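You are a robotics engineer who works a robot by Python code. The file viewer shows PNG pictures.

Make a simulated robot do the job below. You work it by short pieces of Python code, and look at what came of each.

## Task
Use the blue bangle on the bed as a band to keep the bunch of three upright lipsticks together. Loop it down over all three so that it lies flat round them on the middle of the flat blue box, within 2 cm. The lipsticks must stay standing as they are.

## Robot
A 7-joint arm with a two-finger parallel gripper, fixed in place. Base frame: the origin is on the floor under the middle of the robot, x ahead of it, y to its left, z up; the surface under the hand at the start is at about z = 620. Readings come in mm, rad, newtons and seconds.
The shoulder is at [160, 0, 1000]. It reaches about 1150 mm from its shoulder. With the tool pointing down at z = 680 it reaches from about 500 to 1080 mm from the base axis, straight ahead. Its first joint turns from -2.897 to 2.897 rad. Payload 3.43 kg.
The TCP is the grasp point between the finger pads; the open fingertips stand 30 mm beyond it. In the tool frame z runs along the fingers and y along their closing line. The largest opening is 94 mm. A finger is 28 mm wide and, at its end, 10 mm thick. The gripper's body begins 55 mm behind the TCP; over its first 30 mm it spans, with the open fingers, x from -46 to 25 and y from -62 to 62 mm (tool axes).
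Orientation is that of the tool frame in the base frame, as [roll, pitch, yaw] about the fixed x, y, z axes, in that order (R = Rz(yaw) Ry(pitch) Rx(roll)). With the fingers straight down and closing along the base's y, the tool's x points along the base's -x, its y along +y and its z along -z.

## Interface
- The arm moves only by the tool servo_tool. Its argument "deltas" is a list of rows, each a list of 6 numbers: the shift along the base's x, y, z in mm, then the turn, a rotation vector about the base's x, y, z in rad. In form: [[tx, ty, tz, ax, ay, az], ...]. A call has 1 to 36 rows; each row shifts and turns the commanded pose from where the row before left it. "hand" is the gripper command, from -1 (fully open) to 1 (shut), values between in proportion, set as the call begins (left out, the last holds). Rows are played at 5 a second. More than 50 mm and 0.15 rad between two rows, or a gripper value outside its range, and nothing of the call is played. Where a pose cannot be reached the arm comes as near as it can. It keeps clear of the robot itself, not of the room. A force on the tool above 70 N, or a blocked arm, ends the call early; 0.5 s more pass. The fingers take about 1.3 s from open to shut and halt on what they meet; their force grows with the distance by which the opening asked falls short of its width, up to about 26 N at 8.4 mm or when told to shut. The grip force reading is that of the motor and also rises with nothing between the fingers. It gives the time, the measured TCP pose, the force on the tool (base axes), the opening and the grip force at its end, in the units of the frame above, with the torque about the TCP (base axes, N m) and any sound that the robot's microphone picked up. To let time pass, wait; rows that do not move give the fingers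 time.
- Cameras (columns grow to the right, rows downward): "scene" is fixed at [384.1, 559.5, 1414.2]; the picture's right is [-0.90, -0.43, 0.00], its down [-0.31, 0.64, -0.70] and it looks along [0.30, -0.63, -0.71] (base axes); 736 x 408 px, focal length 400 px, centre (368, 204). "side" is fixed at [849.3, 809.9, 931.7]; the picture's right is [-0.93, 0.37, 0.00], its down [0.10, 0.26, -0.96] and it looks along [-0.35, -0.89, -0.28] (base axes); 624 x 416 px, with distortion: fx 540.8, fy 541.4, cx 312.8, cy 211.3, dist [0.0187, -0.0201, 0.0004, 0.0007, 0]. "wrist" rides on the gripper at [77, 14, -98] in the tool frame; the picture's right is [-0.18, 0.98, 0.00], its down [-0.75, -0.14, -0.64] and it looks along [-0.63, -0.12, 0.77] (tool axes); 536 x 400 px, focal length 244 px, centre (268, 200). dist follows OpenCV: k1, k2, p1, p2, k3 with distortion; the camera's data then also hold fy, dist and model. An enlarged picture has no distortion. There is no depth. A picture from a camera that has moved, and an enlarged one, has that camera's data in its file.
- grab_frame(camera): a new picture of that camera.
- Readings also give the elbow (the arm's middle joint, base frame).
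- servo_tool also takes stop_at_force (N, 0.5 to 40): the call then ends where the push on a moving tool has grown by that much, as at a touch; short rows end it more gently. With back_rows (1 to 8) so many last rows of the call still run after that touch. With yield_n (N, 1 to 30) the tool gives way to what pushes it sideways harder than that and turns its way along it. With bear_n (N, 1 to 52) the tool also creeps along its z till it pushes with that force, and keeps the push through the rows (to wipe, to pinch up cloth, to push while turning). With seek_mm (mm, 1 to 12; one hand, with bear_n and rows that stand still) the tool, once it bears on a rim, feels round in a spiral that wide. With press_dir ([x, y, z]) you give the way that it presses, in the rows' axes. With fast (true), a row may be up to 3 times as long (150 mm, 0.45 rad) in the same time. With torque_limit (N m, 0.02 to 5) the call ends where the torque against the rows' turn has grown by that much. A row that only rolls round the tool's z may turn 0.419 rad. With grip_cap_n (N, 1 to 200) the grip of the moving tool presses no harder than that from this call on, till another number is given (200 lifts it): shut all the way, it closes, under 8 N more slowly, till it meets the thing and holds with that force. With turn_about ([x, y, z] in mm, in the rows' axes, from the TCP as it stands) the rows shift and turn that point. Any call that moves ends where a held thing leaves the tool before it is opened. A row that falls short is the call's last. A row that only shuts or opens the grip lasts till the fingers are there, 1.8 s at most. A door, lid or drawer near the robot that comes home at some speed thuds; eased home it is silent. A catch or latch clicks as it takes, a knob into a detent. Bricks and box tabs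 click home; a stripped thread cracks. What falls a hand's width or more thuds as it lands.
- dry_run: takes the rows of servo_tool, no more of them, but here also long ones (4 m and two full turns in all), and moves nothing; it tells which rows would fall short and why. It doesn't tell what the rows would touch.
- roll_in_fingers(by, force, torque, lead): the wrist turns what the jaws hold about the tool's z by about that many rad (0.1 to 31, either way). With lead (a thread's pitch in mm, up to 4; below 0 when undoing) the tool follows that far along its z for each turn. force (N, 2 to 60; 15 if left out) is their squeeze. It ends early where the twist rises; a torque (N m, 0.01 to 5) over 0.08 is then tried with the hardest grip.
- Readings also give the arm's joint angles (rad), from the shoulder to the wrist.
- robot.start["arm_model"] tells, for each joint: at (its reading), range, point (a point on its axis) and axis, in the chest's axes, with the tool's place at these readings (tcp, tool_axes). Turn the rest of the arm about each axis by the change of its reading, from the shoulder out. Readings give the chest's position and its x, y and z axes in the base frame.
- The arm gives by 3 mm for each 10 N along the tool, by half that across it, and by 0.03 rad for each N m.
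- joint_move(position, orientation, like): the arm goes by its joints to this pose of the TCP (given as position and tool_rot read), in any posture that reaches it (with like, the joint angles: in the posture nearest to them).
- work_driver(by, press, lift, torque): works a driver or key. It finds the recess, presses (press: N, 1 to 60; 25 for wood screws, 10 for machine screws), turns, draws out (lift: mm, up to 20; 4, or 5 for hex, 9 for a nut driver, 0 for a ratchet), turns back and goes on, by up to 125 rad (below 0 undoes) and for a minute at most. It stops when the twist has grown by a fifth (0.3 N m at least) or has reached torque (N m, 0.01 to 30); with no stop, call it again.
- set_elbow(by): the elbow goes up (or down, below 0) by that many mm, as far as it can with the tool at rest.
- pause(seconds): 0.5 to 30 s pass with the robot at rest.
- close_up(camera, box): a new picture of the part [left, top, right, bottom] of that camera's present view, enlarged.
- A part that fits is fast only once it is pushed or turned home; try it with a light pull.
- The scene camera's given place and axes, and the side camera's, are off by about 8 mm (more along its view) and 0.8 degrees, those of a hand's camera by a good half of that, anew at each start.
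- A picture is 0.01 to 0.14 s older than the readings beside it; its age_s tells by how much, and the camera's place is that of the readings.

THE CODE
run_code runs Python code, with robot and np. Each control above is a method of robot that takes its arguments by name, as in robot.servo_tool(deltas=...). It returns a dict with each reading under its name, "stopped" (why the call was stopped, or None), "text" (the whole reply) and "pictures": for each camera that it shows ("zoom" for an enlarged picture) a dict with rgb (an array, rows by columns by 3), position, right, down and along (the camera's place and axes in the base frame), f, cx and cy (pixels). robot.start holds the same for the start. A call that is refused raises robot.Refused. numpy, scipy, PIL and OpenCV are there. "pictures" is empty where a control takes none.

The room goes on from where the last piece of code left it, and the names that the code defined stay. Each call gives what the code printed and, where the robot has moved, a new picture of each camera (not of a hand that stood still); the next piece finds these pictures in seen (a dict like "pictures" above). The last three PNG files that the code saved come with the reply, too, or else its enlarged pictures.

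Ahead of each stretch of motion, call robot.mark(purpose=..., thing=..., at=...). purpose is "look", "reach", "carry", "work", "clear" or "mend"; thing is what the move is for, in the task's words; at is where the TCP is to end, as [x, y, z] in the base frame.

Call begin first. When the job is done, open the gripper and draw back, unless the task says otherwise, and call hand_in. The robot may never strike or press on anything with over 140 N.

Request:
begin()

```text
The code runs in /workdir/runs/start0.
time: 0.0
position: [490.1, -466.4, 861.3]
tool_rot: [-3.142, 0.002, -3.14]
force: [-0.2, 0.1, -0.5]
moment: [-0.02, 0.01, 0.01]
gripper_width: 94.0
gripper_force: 0.1
joint angles: [1.318, 0.569, 0.456, 2.021, -0.408, 0.639, -0.59]
elbow: [254.7, -284.7, 1401.8]
chest position: [160.2, -0.7, 998.8]
chest axes: [[1.0, -0.0004, -0.0005], [0.0004, 1.0, 0.0], [0.0005, 0.0, 1.0]]
at 0 s; pictures: scene, wrist, side
```

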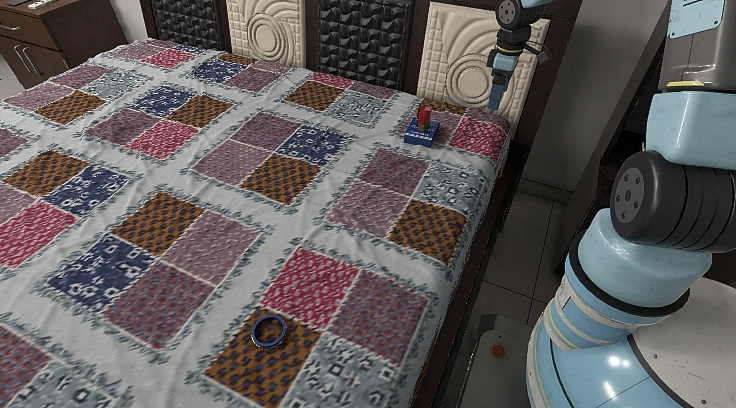

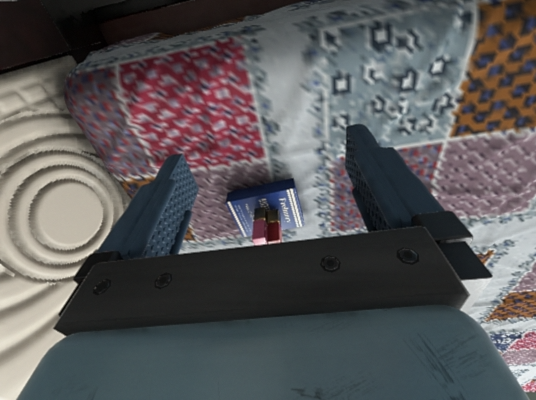

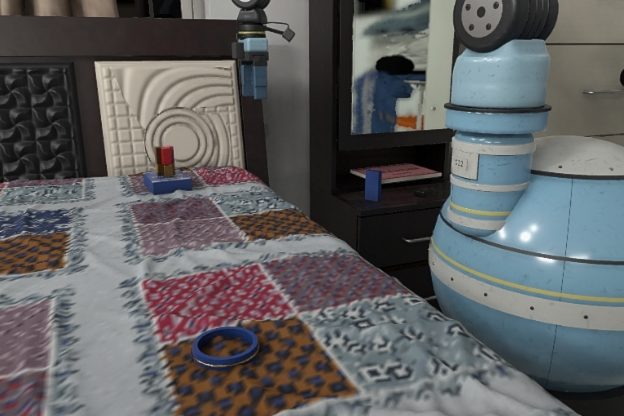

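```python
from PIL import Image
import json
print({k:v for k,v in robot.start.items() if k not in('pictures','text')})
for k,p in robot.start['pictures'].items():
    print(k,{a:b for a,b in p.items() if a!='rgb'})
def zoom(cam,box,name):
    r=robot.close_up(camera=cam,box=box)
    p=r['pictures']['zoom']
    Image.fromarray(p['rgb']).save(name+'.png')
    print(name,p['rgb'].shape,{a:b for a,b in p.items() if a!='rgb'})
    return p
z1=zoom('scene',[235,300,305,360],'z1')
z2=zoom('side',[180,310,270,380],'z2')
z3=zoom('side',[130,135,210,205],'z3')
```

```text
{'stopped': None, 'time': 0.0, 'position': [490.1, -466.4, 861.3], 'tool_rot': [-3.142, 0.002, -3.14], 'force': [-0.2, 0.1, -0.5], 'moment': [-0.02, 0.01, 0.01], 'gripper_width': 94.0, 'gripper_force': 0.1, 'joint angles': [1.318, 0.569, 0.456, 2.021, -0.408, 0.639, -0.59], 'elbow': [254.7, -284.7, 1401.8], 'chest position': [160.2, -0.7, 998.8], 'chest axes': [[1.0, -0.0004, -0.0005], [0.0004, 1.0, 0.0], [0.0005, 0.0, 1.0]], 'arm_model': {'at': [1.31755, 0.5688, 0.45605, 2.02179, -0.40911, 0.63931, -0.59027], 'range': [[-2.86234, 2.86234], [-1.46608, 2.05949], [-2.56563, 2.56563], [0.03491, 2.56563], [-2.86234, 2.86234], [-2.00713, 2.00713], [-3.00197, 3.00197]], 'point': [[-0.4, 0.0, -158.5], [-0.5, 0.0, 1.5], [19.7, -77.9, 127.5], [93.0, -286.4, 400.6], [179.8, -365.1, 310.7], [328.8, -465.0, 69.6], [328.8, -465.0, -0.4]], 'axis': [[0.0005, 0.0, -1.0], [0.9681, 0.2506, 0.0004], [0.1346, -0.5215, 0.8426], [0.776, 0.5842, 0.2376], [0.4959, -0.3324, -0.8023], [0.557, 0.8305, 0.0002], [0.0004, -0.0001, -1.0]], 'slides': [False, False, False, False, False, False, False], 'tcp': [328.9, -465.0, -135.4], 'tool_axes': [[-1.0, 0.0004, -0.0004], [0.0004, 1.0, -0.0001], [0.0004, -0.0001, -1.0]]}}
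scene {'position': array([ 384.1,  559.5, 1414.2]), 'right': array([-0.9011, -0.4336,  0.    ]), 'down': array([-0.309 ,  0.6423, -0.7014]), 'along': array([ 0.3041, -0.632 , -0.7128]), 'f': 400.0, 'cx': 368.0, 'cy': 204.0, 'age_s': 0.039}
wrist {'position': array([ 412.1, -451.5,  958.4]), 'right': array([ 0.1839,  0.983 , -0.    ]), 'down': array([ 0.7538, -0.141 ,  0.6418]), 'along': array([ 0.6308, -0.1181, -0.7668]), 'f': 244.1, 'cx': 268.0, 'cy': 200.0, 'age_s': 0.018}
side {'position': array([849.3, 809.9, 931.7]), 'right': array([-0.9308,  0.3654,  0.    ]), 'down': array([ 0.102 ,  0.2598, -0.9602]), 'along': array([-0.3509, -0.8938, -0.2791]), 'f': 540.8, 'cx': 312.8, 'cy': 211.3, 'fy': 541.4, 'dist': array([ 0.0187, -0.0201,  0.0004,  0.0007,  0.    ]), 'model': 'radial', 'age_s': 0.03}
z1 (408, 736, 3) {'position': array([ 384.1,  559.5, 1414.2]), 'right': array([-0.9011, -0.4336,  0.    ]), 'down': array([-0.309 ,  0.6423, -0.7014]), 'along': array([ 0.3041, -0.632 , -0.7128]), 'f': 2719.9, 'cx': 1034.4, 'cy': -652.8, 'age_s': 0.039}
z2 (414, 624, 3) {'position': array([849.3, 809.9, 931.7]), 'right': array([-0.9308,  0.3654,  0.    ]), 'down': array([ 0.102 ,  0.2598, -0.9602]), 'along': array([-0.3509, -0.8938, -0.2791]), 'f': 3208.0, 'cx': 832.1, 'cy': -583.7, 'age_s': 0.03}
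z3 (414, 624, 3) {'position': array([849.3, 809.9, 931.7]), 'right': array([-0.9308,  0.3654,  0.    ]), 'down': array([ 0.102 ,  0.2598, -0.9602]), 'along': array([-0.3509, -0.8938, -0.2791]), 'f': 3200.5, 'cx': 1156.3, 'cy': 450.9, 'age_s': 0.03}
at 0 s; pictures: z1.png, z2.png, z3.png
```

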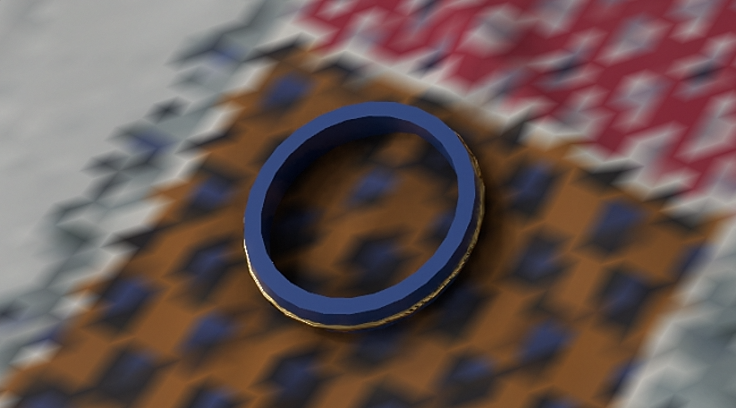

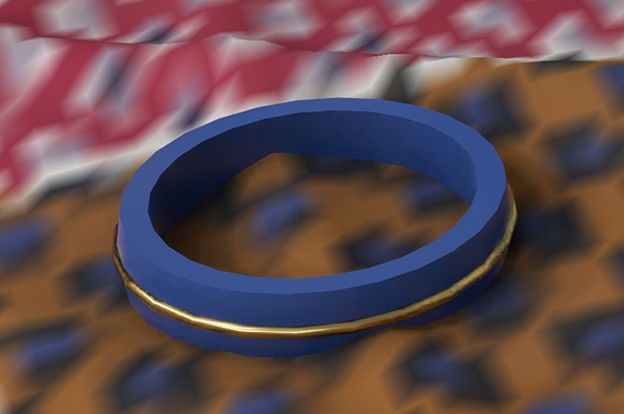

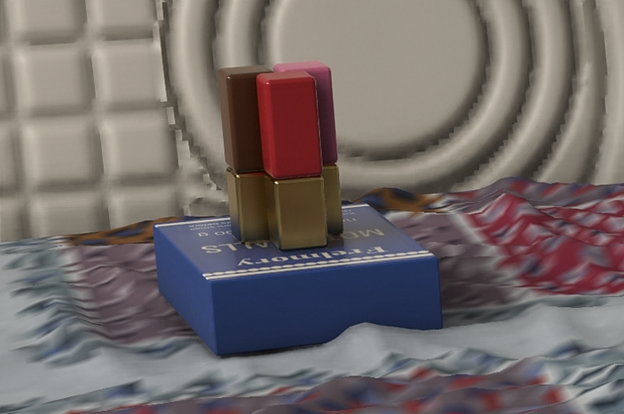

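```python
z4=zoom('scene',[390,95,454,155],'z4')
z5=zoom('wrist',[215,170,315,250],'z5')
```

```text
z4 (408, 736, 3) {'position': array([ 384.1,  559.5, 1414.2]), 'right': array([-0.9011, -0.4336,  0.    ]), 'down': array([-0.309 ,  0.6423, -0.7014]), 'along': array([ 0.3041, -0.632 , -0.7128]), 'f': 2719.9, 'cx': 0.8, 'cy': 741.2, 'age_s': 0.039}
z5 (400, 536, 3) {'position': array([ 412.1, -451.5,  958.4]), 'right': array([ 0.1839,  0.983 , -0.    ]), 'down': array([ 0.7538, -0.141 ,  0.6418]), 'along': array([ 0.6308, -0.1181, -0.7668]), 'f': 1220.5, 'cx': 283.0, 'cy': 150.0, 'age_s': 0.018}
at 0 s; pictures: z4.png, z5.png
```

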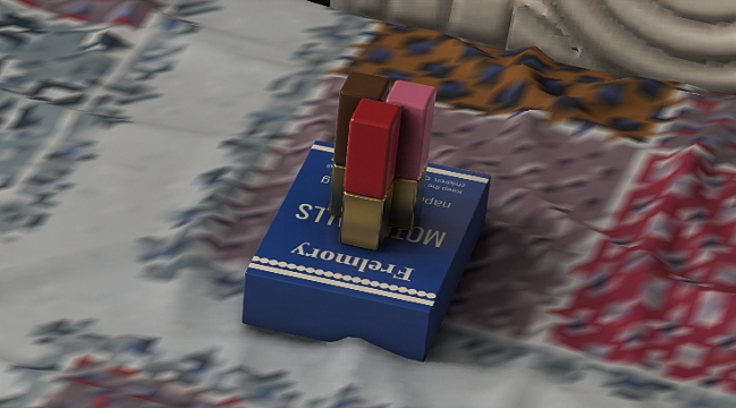

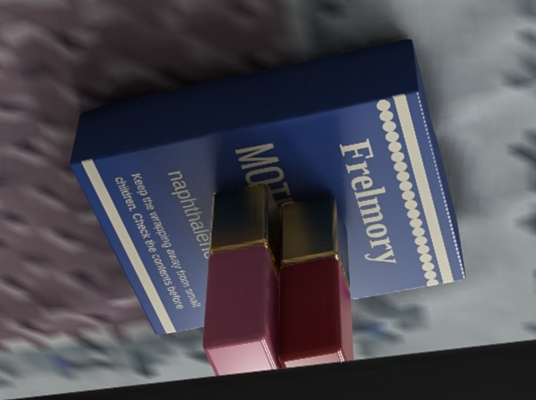

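```python
def ray(p,uv):
    d=p['along']+p['right']*(uv[0]-p['cx'])/p['f']+p['down']*(uv[1]-p['cy'])/p.get('fy',p['f'])
    return np.array(p['position'],float),d/np.linalg.norm(d)
def proj(p,X):
    d=np.array(X,float)-p['position']
    return np.stack([p['cx']+p['f']*(d@p['right'])/(d@p['along']),p['cy']+p.get('fy',p['f'])*(d@p['down'])/(d@p['along'])],-1)
def tri(obs):
    A=np.zeros((3,3));b=np.zeros(3);rs=[]
    for p,uv in obs:
        o,d=ray(p,uv);M=np.eye(3)-np.outer(d,d);A+=M;b+=M@o;rs.append((o,M))
    X=np.linalg.solve(A,b)
    return X,[round(float(np.linalg.norm(M@(X-o))),1) for o,M in rs]
def onz(p,uv,z):
    o,d=ray(p,uv);return o+d*(z-o[2])/d[2]
np.set_printoptions(precision=2,suppress=True)
corn={'A':[(246,273),(211,281),(465,277)],'B':[(431,314),(438,257),(415,91)],'C':[(490,175),(368,204),(70,163)],'D':[(316,141),(154,224),(157,335)]}
for k,(a,b,c) in corn.items():
    print(k,tri([(z4,a),(z3,b),(z5,c)]),tri([(z4,a),(z3,b)]),tri([(z3,b),(z5,c)]),tri([(z4,a),(z5,c)]))
print('ring',tri([(z1,(360,207)),(z2,(313,194))]))
import cv2
def up(p,name,box,s):
    im=Image.fromarray(p['rgb']).crop(box);im=im.resize((im.width*s,im.height*s),Image.BICUBIC);im.save(name+'.png')
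up(z4,'a',(300,50,480,270),4);up(z3,'b',(190,40,370,270),4);up(z5,'c',(180,160,380,400),4)
```

```text
A (array([ 743.4 , -448.  ,  648.08]), [3.7, 5.1, 4.2]) (array([ 745.56, -458.79,  644.94]), [2.7, 2.7]) (array([ 745.89, -446.13,  646.56]), [4.0, 4.0]) (array([ 738.17, -445.94,  650.97]), [1.8, 1.8])
B (array([ 654.24, -456.06,  648.53]), [3.9, 5.9, 3.9]) (array([ 655.68, -467.21,  644.9 ]), [3.5, 3.5]) (array([ 656.91, -454.51,  647.21]), [4.3, 4.3]) (array([ 649.13, -453.61,  651.8 ]), [0.8, 0.8])
C (array([ 665.08, -574.95,  647.94]), [4.6, 5.6, 5.3]) (array([ 666.83, -589.32,  644.3 ]), [2.5, 2.5]) (array([ 667.37, -573.45,  645.89]), [4.6, 4.6]) (array([ 658.67, -569.67,  653.48]), [2.5, 2.5])
D (array([ 754.64, -567.56,  647.33]), [4.6, 5.4, 4.7]) (array([ 756.85, -581.03,  643.92]), [2.8, 2.8]) (array([ 757.33, -566.01,  645.59]), [4.2, 4.2]) (array([ 747.98, -563.24,  651.64]), [2.3, 2.3])
ring (array([745.5 , 289.41, 631.33]), [1.3, 1.3])
at 0 s; pictures: a.png, b.png, c.png
```

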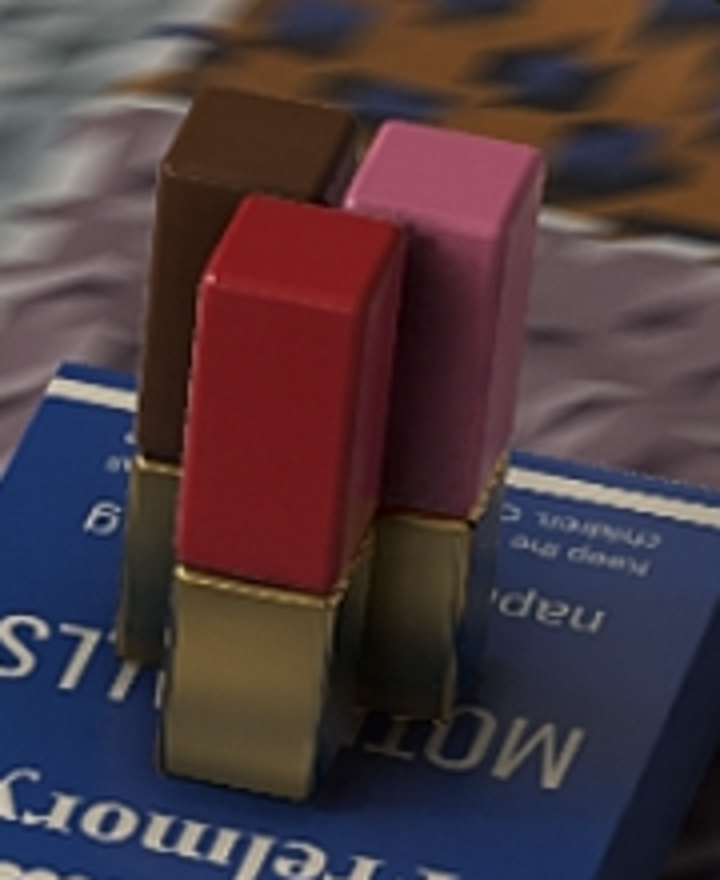

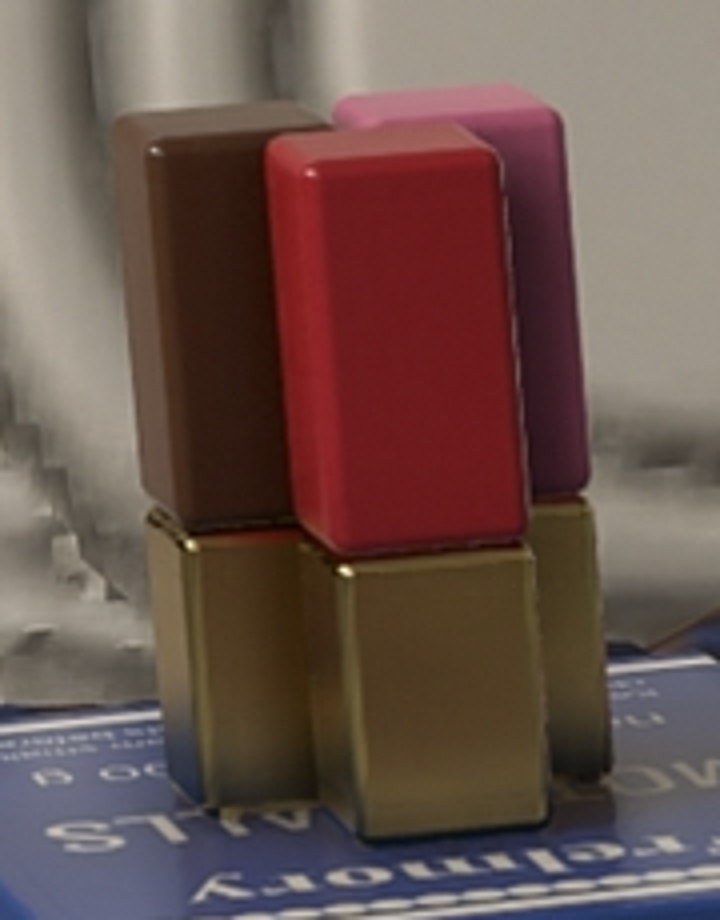

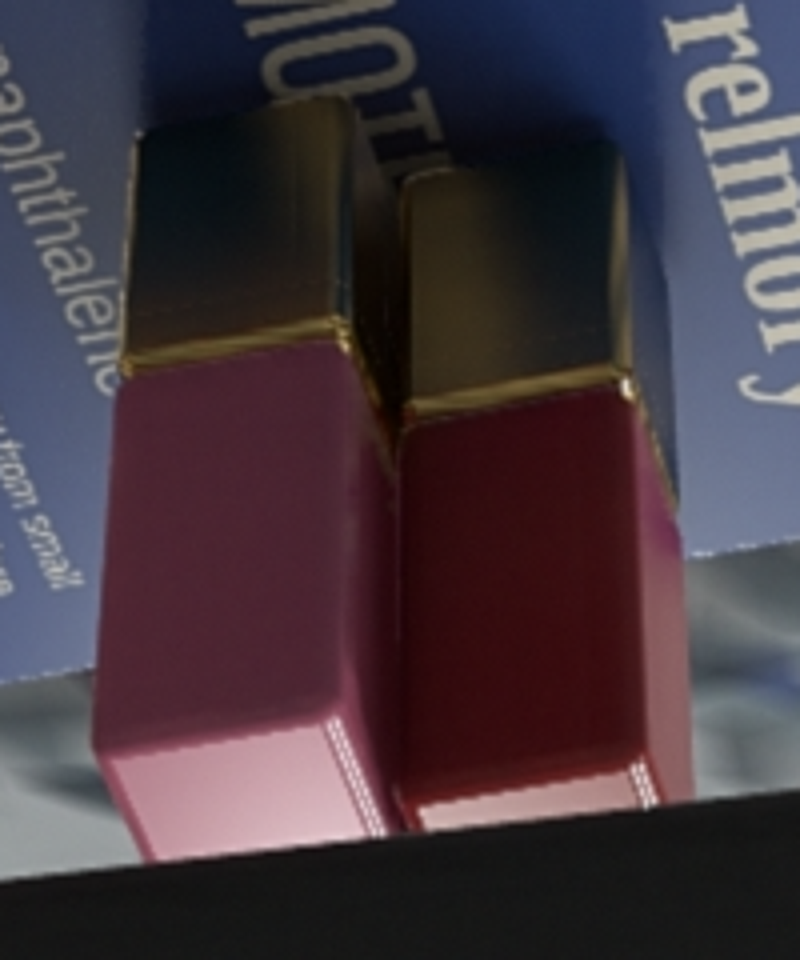

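```python
z6=zoom('side',[205,15,305,110],'z6')
z7=zoom('scene',[465,35,555,120],'z7')
z8=zoom('wrist',[60,100,500,340],'z8')
```

```text
z6 (414, 624, 3) {'position': array([849.3, 809.9, 931.7]), 'right': array([-0.93,  0.37,  0.  ]), 'down': array([ 0.1 ,  0.26, -0.96]), 'along': array([-0.35, -0.89, -0.28]), 'f': 2364.7, 'cx': 564.5, 'cy': 855.7, 'age_s': 0.03}
z7 (408, 736, 3) {'position': array([ 384.1,  559.5, 1414.2]), 'right': array([-0.9 , -0.43,  0.  ]), 'down': array([-0.31,  0.64, -0.7 ]), 'along': array([ 0.3 , -0.63, -0.71]), 'f': 1919.9, 'cx': -313.6, 'cy': 811.2, 'age_s': 0.039}
z8 (400, 536, 3) {'position': array([ 412.1, -451.5,  958.4]), 'right': array([ 0.18,  0.98, -0.  ]), 'down': array([ 0.75, -0.14,  0.64]), 'along': array([ 0.63, -0.12, -0.77]), 'f': 297.4, 'cx': 253.4, 'cy': 175.6, 'age_s': 0.018}
at 0 s; pictures: z6.png, z7.png, z8.png
```

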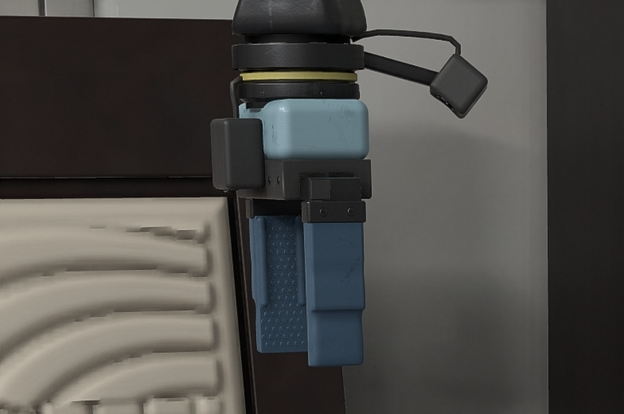

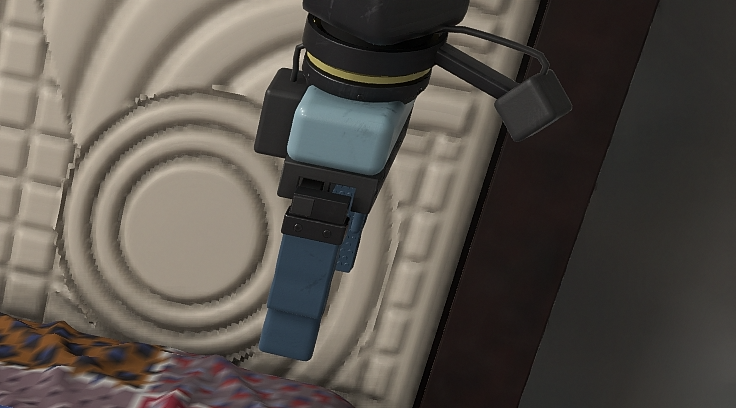

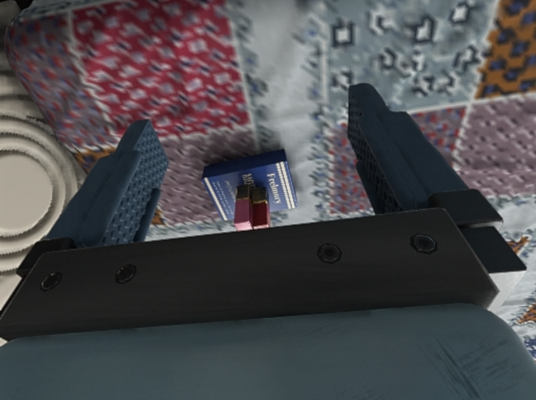

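```python
from scipy.optimize import least_squares
from scipy.spatial.transform import Rotation as Rot
np.set_printoptions(precision=3,suppress=True)
for X in [(504.1,-409.4,831.3),(476.1,-409.4,831.3),(504.1,-513.4,831.3)]:
    print(X,proj(z6,X),proj(z7,X),proj(z8,X))
for X in [(476.1,-419.4,831.3),(476.1,-513.4,831.3),(504.1,-513.4,831.3)]:
    print(X,proj(z8,X))
# red lipstick front-face corners
A=lambda u,v:(300+u/4,50+v/4);B=lambda u,v:(190+u/4,40+v/4);C=lambda u,v:(180+u/4,160+v/4)
print('red bottom -x+y',tri([(z4,A(312,803)),(z3,B(553,830)),(z5,C(622,138))]))
print('red top -x+y',tri([(z4,A(362,305)),(z3,B(503,150)),(z5,C(645,750))]))
print('red bottom +x+y',tri([(z4,A(158,775)),(z3,B(360,845))]),tri([(z4,A(312,803)),(z3,B(553,830))]))
print('red top +x+y',tri([(z4,A(202,277)),(z3,B(312,165))]),tri([(z4,A(362,305)),(z3,B(503,150))]))
up(z1,'a',(230,90,500,340),3);up(z2,'b',(100,85,530,370),2)
print(z1['rgb'][110,380],z1['rgb'][125,380],z1['rgb'][303,340],z1['rgb'][318,340],z2['rgb'][104,330],z2['rgb'][130,330],z2['rgb'][286,300],z2['rgb'][310,300])
```

```text
(504.1, -409.4, 831.3) [327.412 367.896] [249.174 359.227] [368.595 139.721]
(476.1, -409.4, 831.3) [378.629 366.326] [299.593 371.315] [372.383  87.706]
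(504.1, -513.4, 831.3) [276.49 353.97] [293.054 272.028] [173.154 169.215]
(476.1, -419.4, 831.3) [349.524  91.608]
(476.1, -513.4, 831.3) [152.838 125.19 ]
(504.1, -513.4, 831.3) [173.154 169.215]
red bottom -x+y (array([ 692.984, -488.611,  649.609]), [4.8, 5.7, 4.5])
red top -x+y (array([ 693.511, -488.963,  718.175]), [4.3, 5.1, 4.7])
red bottom +x+y (array([ 714.016, -500.707,  645.252]), [3.1, 3.1]) (array([ 694.884, -503.315,  644.96 ]), [2.6, 2.6])
red top +x+y (array([ 714.194, -499.117,  715.344]), [2.4, 2.4]) (array([ 695.302, -501.567,  715.351]), [2.4, 2.4])
[ 52  73 125] [10 18 39] [ 53  73 127] [27 32 58] [ 60  84 146] [29 42 81] [ 59  83 145] [ 37  55 102]
at 0 s; pictures: a.png, b.png
```

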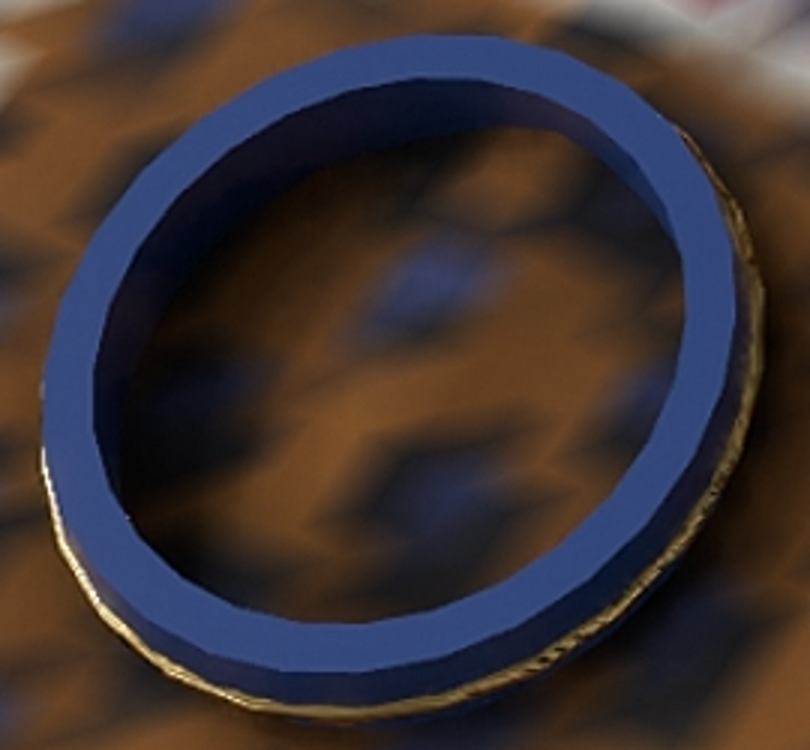

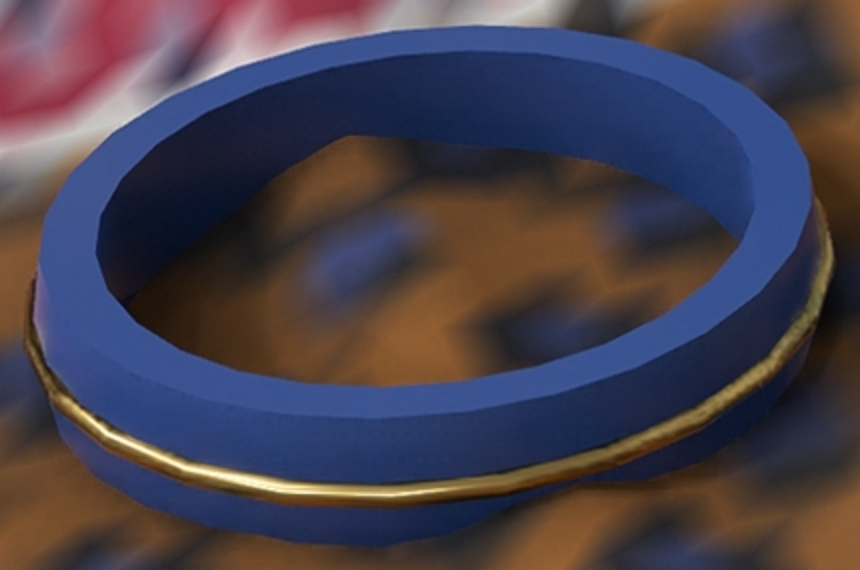

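```python
from scipy import ndimage as ni
def rimpts(p,col,tol):
    im=cv2.GaussianBlur(p['rgb'].astype(np.float32),(0,0),0.8)
    m=(np.linalg.norm(im-np.array(col),axis=2)<tol).astype(np.uint8)
    n,lab,st,_=cv2.connectedComponentsWithStats(m)
    m=(lab==1+np.argmax(st[1:,4])).astype(np.uint8)
    cs,h=cv2.findContours(m,cv2.RETR_CCOMP,cv2.CHAIN_APPROX_NONE)
    cs=sorted(cs,key=lambda c:-cv2.contourArea(c))[:2]
    return m,[c[:,0,:].astype(float)+0.5 for c in cs]
def circ(P):
    r=least_squares(lambda x:np.linalg.norm(P[:,:2]-x[:2],axis=1)-x[2],[*P[:,:2].mean(0),30],loss='soft_l1',f_scale=0.3)
    return r.x,np.std(r.fun)
m1,c1=rimpts(z1,(52,73,126),20);m2,c2=rimpts(z2,(59,83,145),16)
for z in (628,631,634,637):
    for nm,p,cs in(('scene',z1,c1),('side',z2,c2)):
        print(z,nm,[circ(np.array([onz(p,uv,z) for uv in c])) for c in cs])
# height of wall
t=onz(z2,(100+380/2,85+417/2),632)
for h in (12,13,14,15): print(h,(proj(z2,t-[0,0,h])-[100,85])*2)
```

```text
628 scene [(array([746.044, 288.535,  34.753]), np.float64(0.15080103109501336)), (array([746.109, 288.433,  30.513]), np.float64(0.12275640969290143))]
628 side [(array([744.783, 280.873,  34.989]), np.float64(0.7813983516959503)), (array([744.673, 280.677,  30.669]), np.float64(0.21981128970043348))]
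631 scene [(array([744.663, 289.569,  34.62 ]), np.float64(0.15022556782123048)), (array([744.728, 289.467,  30.396]), np.float64(0.12228795919825032))]
631 side [(array([745.816, 286.099,  34.644]), np.float64(0.7735608460446058)), (array([745.707, 285.904,  30.366]), np.float64(0.2176381688121202))]
634 scene [(array([743.282, 290.603,  34.487]), np.float64(0.149650104979048)), (array([743.346, 290.501,  30.28 ]), np.float64(0.12181950914456689))]
634 side [(array([746.849, 291.325,  34.299]), np.float64(0.7657239203575259)), (array([746.74 , 291.132,  30.063]), np.float64(0.21546508072191434))]
637 scene [(array([741.901, 291.637,  34.355]), np.float64(0.14907464255603897)), (array([741.965, 291.536,  30.164]), np.float64(0.12135105953629735))]
637 side [(array([747.882, 296.551,  33.953]), np.float64(0.7578875787946615)), (array([747.774, 296.36 ,  29.76 ]), np.float64(0.21329202518012472))]
12 [386.647 539.19 ]
13 [387.187 549.313]
14 [387.726 559.425]
15 [388.265 569.527]
at 0 s; pictures: none, as the robot has not moved
```

```python
P0=np.array(robot.start['position'])
r=robot.dry_run(deltas=[[*(np.array([745,290,715])-P0),0,0,0],[0,0,-63,0,0,0],[0,0,130,0,0,0],[-41,-800,0,0,0,0],[0,0,-102,0,0,0]])
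print(r['text'])
```

```text
every row is in reach
at 0 s; pictures: scene, wrist, side
```

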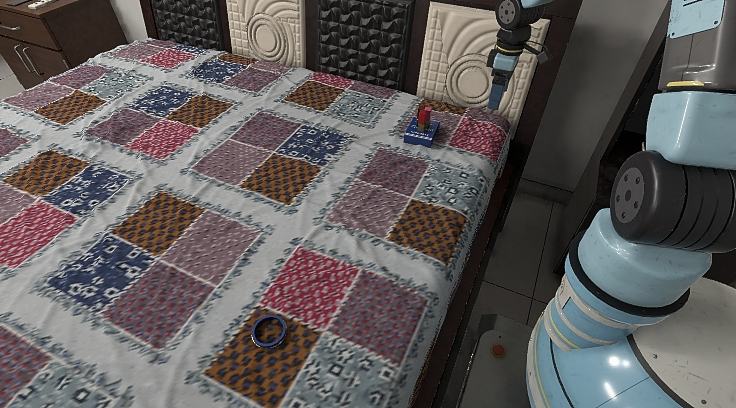

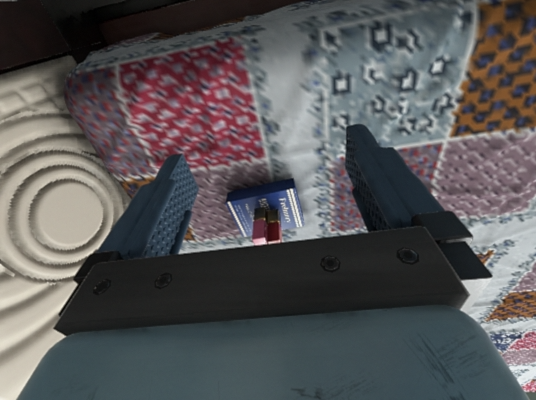

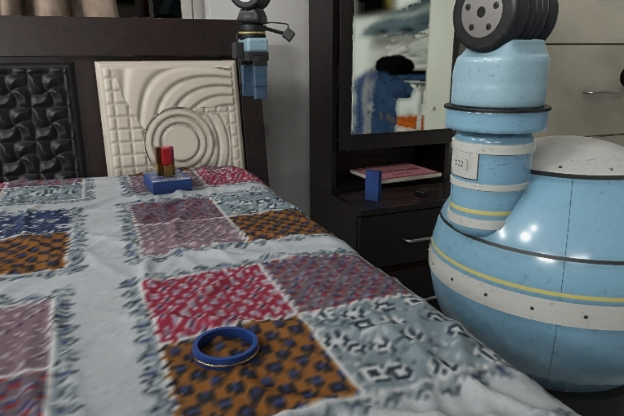

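```python
from math import comb
def bez(pts,vmax=45,acc=14):
    pts=np.array(pts,float);n=len(pts)-1;t=np.linspace(0,1,600)[:,None]
    Cv=sum(comb(n,i)*t**i*(1-t)**(n-i)*pts[i] for i in range(n+1))
    s=np.r_[0,np.cumsum(np.linalg.norm(np.diff(Cv,axis=0),axis=1))];L=s[-1]
    N=1
    while True:
        v=np.array([min(vmax,acc*(i+0.7),acc*(N-1-i+0.7)) for i in range(N)])
        if v.sum()>=L:break
        N+=1
    q=np.r_[0,np.cumsum(v)]*L/v.sum()
    W=np.stack([np.interp(q,s,Cv[:,k]) for k in range(3)],1)
    return [[*map(float,d),0.,0.,0.] for d in np.diff(W,axis=0)]
T=np.array([745.,290,700])
rows=bez([P0,[620,-120,850],[745,290,810],T])
print(len(rows),robot.dry_run(deltas=rows)['text'])
robot.mark(purpose='reach',thing='blue bangle',at=[745,290,652])
r=robot.servo_tool(deltas=rows,hand=-1);print(r['text'])
cmd=T.copy()
```

```text
22 every row is in reach
time: 5.5
position: [744.4, 288.7, 701.5]
tool_rot: [-3.142, 0.0, -3.14]
force: [-0.1, -0.2, -0.3]
moment: [0.0, 0.02, 0.0]
gripper_width: 94.0
gripper_force: 0.1
joint angles: [-0.257, 0.908, 0.281, 1.784, -0.459, 0.515, 0.838]
elbow: [560.2, 117.2, 1274.1]
joints allow a turn about the tool's z of: [3.491, -4.363]
chest position: [160.4, -0.6, 998.7]
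chest axes: [[1.0, -0.0003, -0.0007], [0.0003, 1.0, -0.0001], [0.0007, 0.0001, 1.0]]
at 5 s; pictures: scene, wrist, side
```

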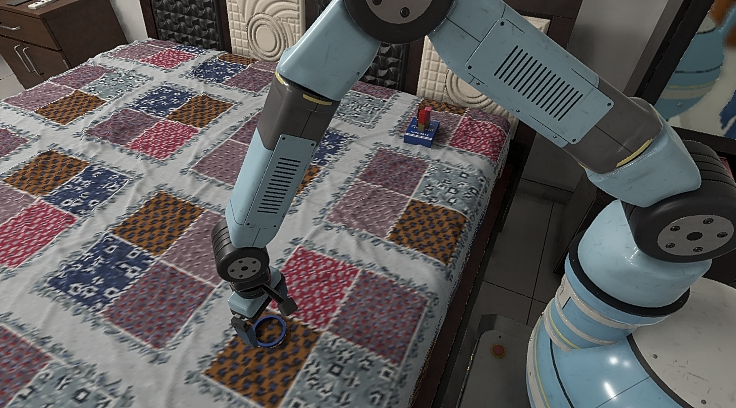

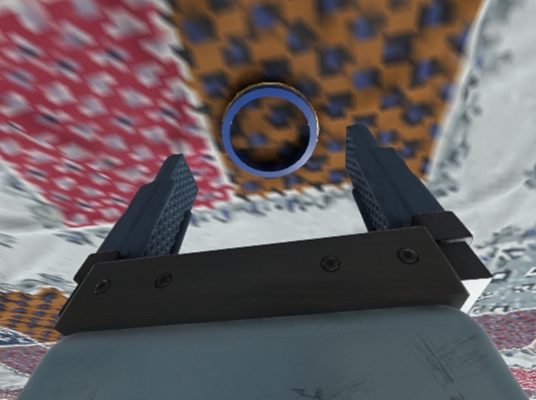

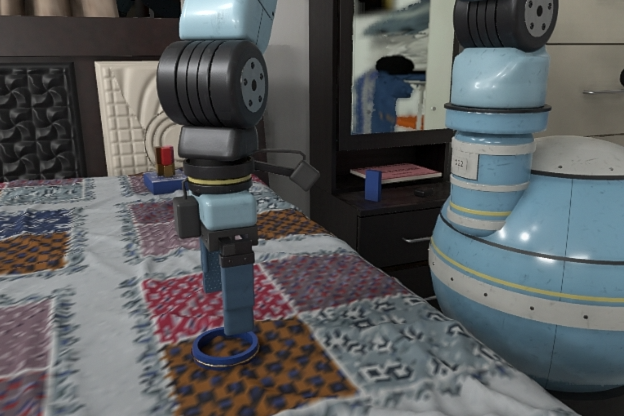

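```python
R1=r
w1=zoom('wrist',[200,70,340,190],'w1')
s1=zoom('side',[165,270,295,375],'s1')
e1=zoom('scene',[220,285,315,360],'e1')
def tipc(r,half=None):
    R=Rot.from_euler('xyz',r['tool_rot']).as_matrix();h=r['gripper_width']/2 if half is None else half
    return {(x,y):np.array(r['position'])+R@[x,y,30] for x in(14,-14) for y in(h,h+10,-h,-h-10)}
for k,X in tipc(r).items(): print(k,X,proj(w1,X),proj(s1,X),proj(e1,X))
```

```text
w1 (400, 536, 3) {'position': array([666.8, 304.9, 798.4]), 'right': array([ 0.184,  0.983, -0.   ]), 'down': array([ 0.755, -0.141,  0.641]), 'along': array([ 0.63 , -0.118, -0.768]), 'f': 813.7, 'cx': 261.3, 'cy': 433.3, 'age_s': 0.032}
s1 (414, 624, 3) {'position': array([849.3, 809.9, 931.7]), 'right': array([-0.931,  0.365,  0.   ]), 'down': array([ 0.102,  0.26 , -0.96 ]), 'along': array([-0.351, -0.894, -0.279]), 'f': 2138.7, 'cx': 639.1, 'cy': -231.6, 'age_s': 0.045}
e1 (408, 736, 3) {'position': array([ 384.1,  559.5, 1414.2]), 'right': array([-0.901, -0.434,  0.   ]), 'down': array([-0.309,  0.642, -0.701]), 'along': array([ 0.304, -0.632, -0.713]), 'f': 2175.9, 'cx': 914.7, 'cy': -440.6, 'age_s': 0.02}
(14, 47.0) [730.325 335.69  671.519] [516.651 203.906] [390.606 223.351] [312.103 316.867]
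(14, 57.0) [730.309 345.69  671.523] [579.254 193.096] [401.237 241.505] [294.934 341.254]
(14, -47.0) [730.475 241.69  671.481] [-21.371 296.81 ] [305.6    78.181] [460.781 105.678]
(14, -57.0) [730.491 231.69  671.477] [-73.741 305.854] [297.888  65.011] [475.362  84.967]
(-14, 47.0) [758.325 335.734 671.519] [514.918 344.135] [280.535 243.453] [248.596 284.759]
(-14, 57.0) [758.309 345.734 671.523] [570.16 335.71] [289.474 262.298] [231.098 308.62 ]
(-14, -47.0) [758.475 241.735 671.481] [ 35.335 417.283] [209.255  93.188] [400.255  77.956]
(-14, -57.0) [758.491 231.735 671.477] [-11.814 424.475] [202.806  79.593] [415.14   57.658]
at 5 s; pictures: w1.png, s1.png, e1.png
```

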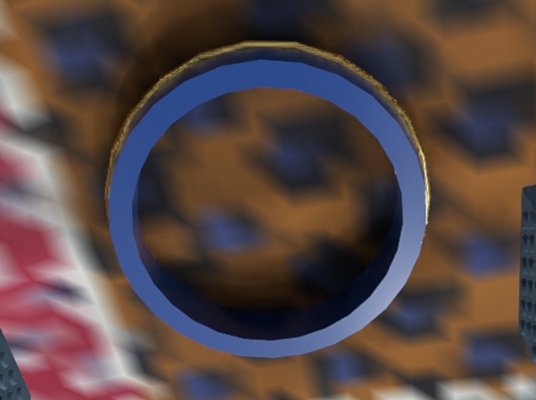

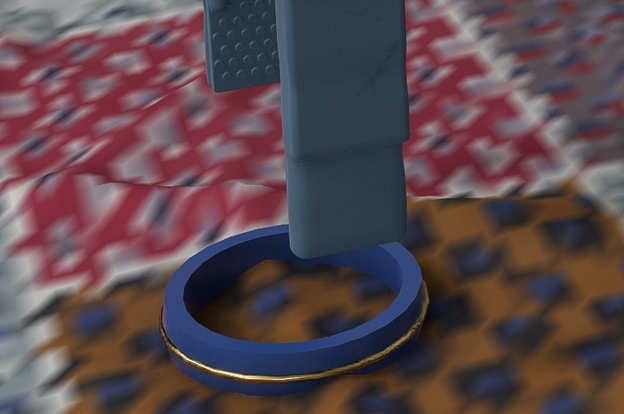

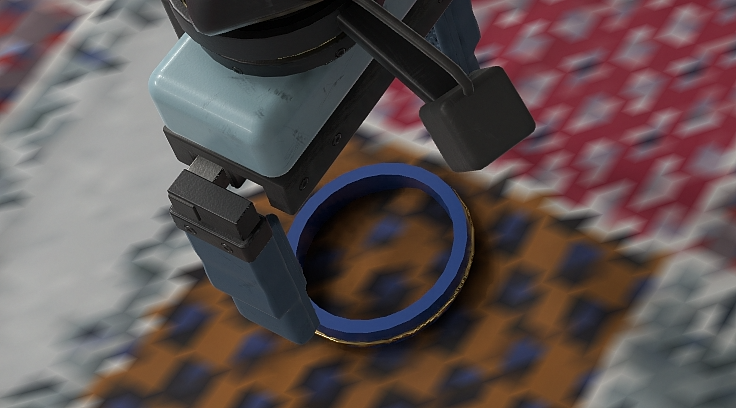

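```python
def samp(im,uv):
    return np.stack([ni.map_coordinates(im[...,c],[uv[...,1]-0.5,uv[...,0]-0.5],order=1) for c in range(3)],-1)
def edgepts(p,c,R,angs,w=6):
    im=cv2.GaussianBlur(p['rgb'].astype(np.float32),(0,0),0.8);out=[]
    for a in angs:
        e=np.array([np.cos(a),np.sin(a),0]);u=proj(p,c+R*e);n=proj(p,c+(R+1)*e)-u;n/=np.linalg.norm(n)
        t=np.arange(-w,w+.01,.25);v=samp(im,u+t[:,None]*n);g=np.abs(np.gradient(v[:,2]));g=ni.gaussian_filter1d(g,2)
        out.append(u+t[np.argmax(g)]*n)
    return np.array(out)
inn=[(268,87),(132,213),(403,210),(268,340)]
x,_=circ(np.array([onz(w1,u,633) for u in inn]));print(x)
angs=np.linspace(0,2*np.pi,96,endpoint=False)
wi=edgepts(w1,np.array([x[0],x[1],633]),x[2],angs);wo=edgepts(w1,np.array([x[0],x[1],633]),x[2]*35/30,angs,4)
for z in (628,631,634,637):
    print(z,circ(np.array([onz(w1,u,z) for u in wi])),circ(np.array([onz(w1,u,z) for u in wo])))
for nm,p,c,off in(('side',z2,[746.7,291.1,634],np.array([7,-3])*3208/2138.7),('scene',z1,[743.3,290.5,634],np.array([7,6])*2720/2176)):
    i_=edgepts(p,np.array(c),29.9,angs);o_=edgepts(p,np.array(c),34.7,angs,4)
    for z in (631,634):
        print(nm,z,circ(np.array([onz(p,u-off,z) for u in i_])),circ(np.array([onz(p,u-off,z) for u in o_])))
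wl=zoom('wrist',[135,140,225,210],'wl');wr=zoom('wrist',[320,115,410,185],'wr')
for k,X in tipc(R1).items(): print(k,proj(wl if k[1]<0 else wr,X))
```

```text
[744.992 291.585  29.413]
628 (array([747.449, 291.169,  30.242]), np.float64(0.06957497412256632)) (array([747.497, 291.192,  35.525]), np.float64(0.1520015965381575))
631 (array([746.029, 291.41 ,  29.71 ]), np.float64(0.06835005123693935)) (array([746.076, 291.434,  34.899]), np.float64(0.14930191868363035))
634 (array([744.609, 291.652,  29.177]), np.float64(0.0671251292613651)) (array([744.656, 291.676,  34.274]), np.float64(0.14660281386844987))
637 (array([743.189, 291.894,  28.645]), np.float64(0.06590020816180547)) (array([743.235, 291.917,  33.649]), np.float64(0.1439043031847606))
side 631 (array([747.799, 286.744,  29.786]), np.float64(0.11039677317369875)) (array([747.833, 286.766,  34.904]), np.float64(0.22197402936690552))
side 634 (array([748.812, 291.964,  29.489]), np.float64(0.10929431461330853)) (array([748.846, 291.985,  34.556]), np.float64(0.21974383765697436))
scene 631 (array([748.638, 288.582,  30.052]), np.float64(0.07922565326251793)) (array([748.682, 288.645,  35.215]), np.float64(0.20786988568803186))
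scene 634 (array([747.241, 289.62 ,  29.937]), np.float64(0.07892217202129231)) (array([747.286, 289.682,  35.081]), np.float64(0.20705820383730392))
wl (400, 536, 3) {'position': array([666.8, 304.9, 798.4]), 'right': array([ 0.184,  0.983, -0.   ]), 'down': array([ 0.755, -0.141,  0.641]), 'along': array([ 0.63 , -0.118, -0.768]), 'f': 1394.9, 'cx': 770.9, 'cy': 342.9, 'age_s': 0.032}
wr (400, 536, 3) {'position': array([666.8, 304.9, 798.4]), 'right': array([ 0.184,  0.983, -0.   ]), 'down': array([ 0.755, -0.141,  0.641]), 'along': array([ 0.63 , -0.118, -0.768]), 'f': 1394.9, 'cx': -286.3, 'cy': 485.7, 'age_s': 0.032}
(14, 47.0) [151.441  92.457]
(14, 57.0) [258.758  73.925]
(14, -47.0) [286.327 108.92 ]
(14, -57.0) [196.55  124.423]
(-14, 47.0) [148.47  332.848]
(-14, 57.0) [243.168 318.404]
(-14, -47.0) [383.535 315.443]
(-14, -57.0) [302.709 327.771]
at 5 s; pictures: wl.png, wr.png
```

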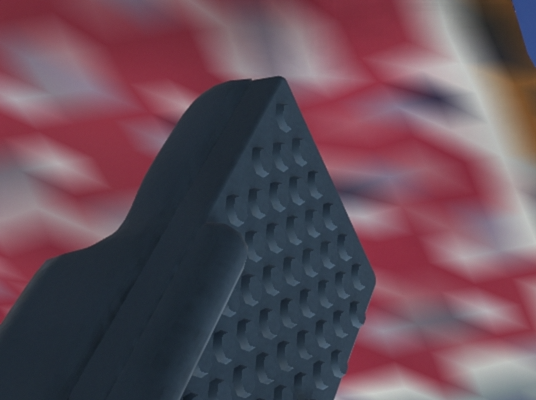

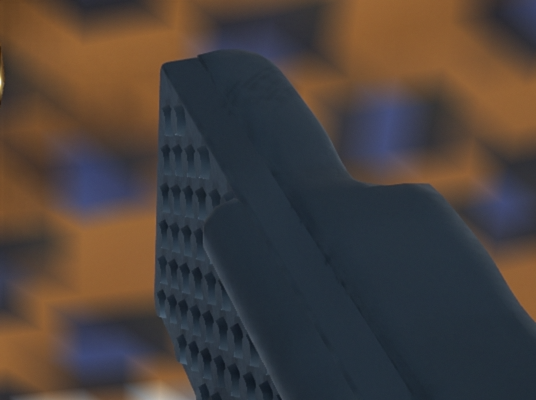

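```python
g=robot.grab_frame(camera='wrist');print(g['text']);print({k:v for k,v in g.items() if k not in('pictures','text')})
print(R1['pictures'].keys()); 
if 'wrist' in R1['pictures']: print(R1['pictures']['wrist']['position'])
def camR(p):
    M=np.stack([p['right'],p['down'],p['along']],1);U,_,V=np.linalg.svd(M);return U@V
Rt0=Rot.from_euler('xyz',robot.start['tool_rot']).as_matrix();pw0=robot.start['pictures']['wrist']
Rtc=Rt0.T@camR(pw0);ttc=Rt0.T@(pw0['position']-P0);print(ttc,Rtc)
def toolpose(p):
    R=camR(p)@Rtc.T;return p['position']-R@ttc,R
print(toolpose(w1))
def corr(p,x):
    q=dict(p);R=camR(p);q['position']=p['position']+R@x[:3];R2=R@Rot.from_rotvec(x[3:6]).as_matrix()
    q['right'],q['down'],q['along']=R2.T;return q
tipobs=[(wr,(14,47,30),(161,61)),(wr,(-14,47,30),(156,312)),(wl,(14,-47,30),(286,73)),(wl,(-14,-47,30),(378,282))]
def res(x):
    o=[]
    for p,X,uv in tipobs:
        t,R=toolpose(p);o+=list((proj(corr(p,x),t+R@X)-uv)/5)
    return np.r_[o,x[:3]/3,x[3:]/0.006]
xw=least_squares(res,np.zeros(6),x_scale=[1,1,1,.002,.002,.002]).x;print(xw,res(xw))
for z in (628,631,634):
    print(z,circ(np.array([onz(corr(w1,xw),u,z) for u in wi])),circ(np.array([onz(corr(w1,xw),u,z) for u in wo])))
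```

```text
taken
{'stopped': None, 'taken': ''}
dict_keys([])
[ 77.782  15.064 -97.25 ] [[-0.185 -0.755 -0.629]
 [ 0.983 -0.142 -0.119]
 [ 0.001 -0.64   0.768]]
(array([744.662, 289.983, 701.192]), array([[-1.   , -0.001,  0.001],
       [-0.001,  1.   ,  0.001],
       [-0.001,  0.001, -1.   ]]))
[ 0.923  2.485  1.643 -0.002  0.002 -0.007] [-0.02  -0.017 -0.225 -0.922 -0.292  0.23   0.652  0.912  0.308  0.828
  0.548 -0.327  0.285 -1.167]
628 (array([751.074, 291.405,  30.341]), np.float64(0.0650110152575515)) (array([751.126, 291.421,  35.641]), np.float64(0.1474478617592765))
631 (array([749.648, 291.648,  29.808]), np.float64(0.06386865162520113)) (array([749.698, 291.664,  35.015]), np.float64(0.14483079731258688))
634 (array([748.221, 291.892,  29.275]), np.float64(0.06272628923069613)) (array([748.27 , 291.908,  34.389]), np.float64(0.1422143854919244))
at 5 s; pictures: none, as the robot has not moved
```

```python
robot.mark(purpose='reach',thing='blue bangle',at=[748.6,291,652])
rows=bez([[0,0,0],[3.9,1,-15],[3.9,1,-49.0]],vmax=12,acc=4)
r=robot.servo_tool(deltas=rows,stop_at_force=6);print(r['text'])
s2=zoom('side',[165,290,295,385],'s2')
w2=zoom('wrist',[160,100,380,260],'w2')
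print(toolpose(w2))
```

```text
time: 8.0
position: [747.0, 291.4, 652.7]
tool_rot: [-3.142, 0.0, -3.14]
force: [0.8, -0.1, 0.3]
moment: [-0.01, 0.03, -0.02]
gripper_width: 94.0
gripper_force: 0.0
joint angles: [-0.281, 0.991, 0.244, 1.747, -0.471, 0.463, 0.845]
elbow: [580.2, 133.5, 1238.3]
joints allow a turn about the tool's z of: [3.491, -4.363]
chest position: [160.5, -0.6, 998.7]
chest axes: [[1.0, -0.0002, -0.0008], [0.0002, 1.0, -0.0001], [0.0008, 0.0001, 1.0]]
s2 (414, 624, 3) {'position': array([849.3, 809.9, 931.7]), 'right': array([-0.931,  0.365,  0.   ]), 'down': array([ 0.102,  0.26 , -0.96 ]), 'along': array([-0.351, -0.894, -0.279]), 'f': 2364.7, 'cx': 673.5, 'cy': -343.2, 'age_s': 0.027}
w2 (400, 536, 3) {'position': array([670.3, 305.8, 750.2]), 'right': array([ 0.185,  0.983, -0.   ]), 'down': array([ 0.756, -0.142,  0.64 ]), 'along': array([ 0.628, -0.118, -0.769]), 'f': 594.7, 'cx': 263.1, 'cy': 248.7, 'age_s': 0.048}
(array([748.007, 290.883, 652.868]), array([[-1.   , -0.001, -0.001],
       [-0.001,  1.   ,  0.001],
       [ 0.001,  0.001, -1.   ]]))
at 8 s; pictures: scene, wrist, side, s2.png, w2.png
```

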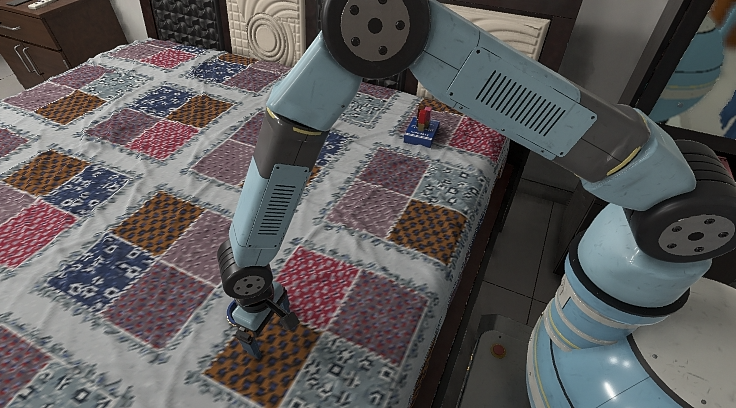

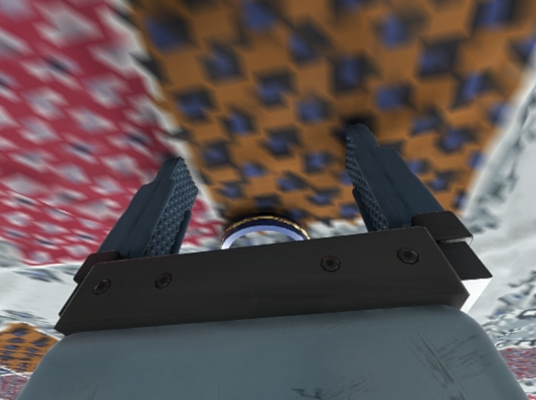

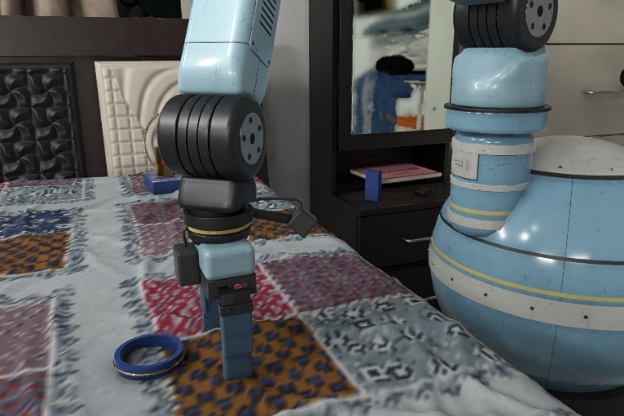

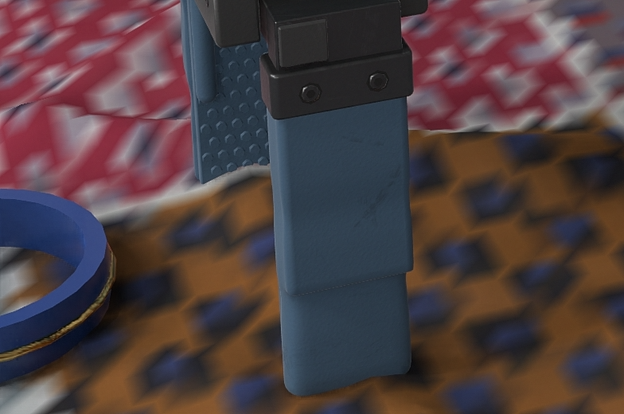

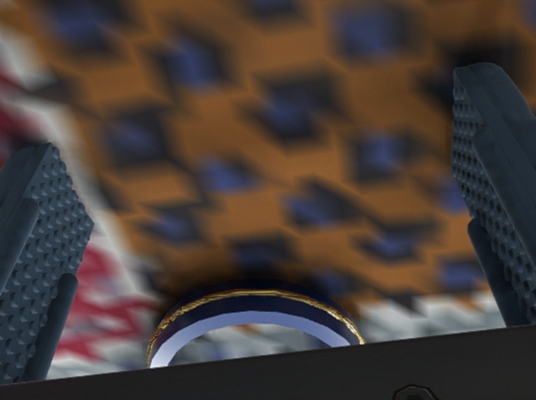

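```python
s3=zoom('side',[100,320,200,395],'s3')
e3=zoom('scene',[200,280,300,370],'e3')
w3=zoom('wrist',[210,195,320,265],'w3')
```

```text
s3 (414, 624, 3) {'position': array([849.3, 809.9, 931.7]), 'right': array([-0.931,  0.365,  0.   ]), 'down': array([ 0.102,  0.26 , -0.96 ]), 'along': array([-0.351, -0.894, -0.279]), 'f': 2995.1, 'cx': 1211.5, 'cy': -599.5, 'age_s': 0.027}
e3 (408, 736, 3) {'position': array([ 384.1,  559.5, 1414.2]), 'right': array([-0.901, -0.434,  0.   ]), 'down': array([-0.309,  0.642, -0.701]), 'along': array([ 0.304, -0.632, -0.713]), 'f': 1813.3, 'cx': 902.9, 'cy': -344.5, 'age_s': 0.036}
w3 (400, 536, 3) {'position': array([670.3, 305.8, 750.2]), 'right': array([ 0.185,  0.983, -0.   ]), 'down': array([ 0.756, -0.142,  0.64 ]), 'along': array([ 0.628, -0.118, -0.769]), 'f': 1189.5, 'cx': 282.6, 'cy': 53.8, 'age_s': 0.048}
at 8 s; pictures: s3.png, e3.png, w3.png
```

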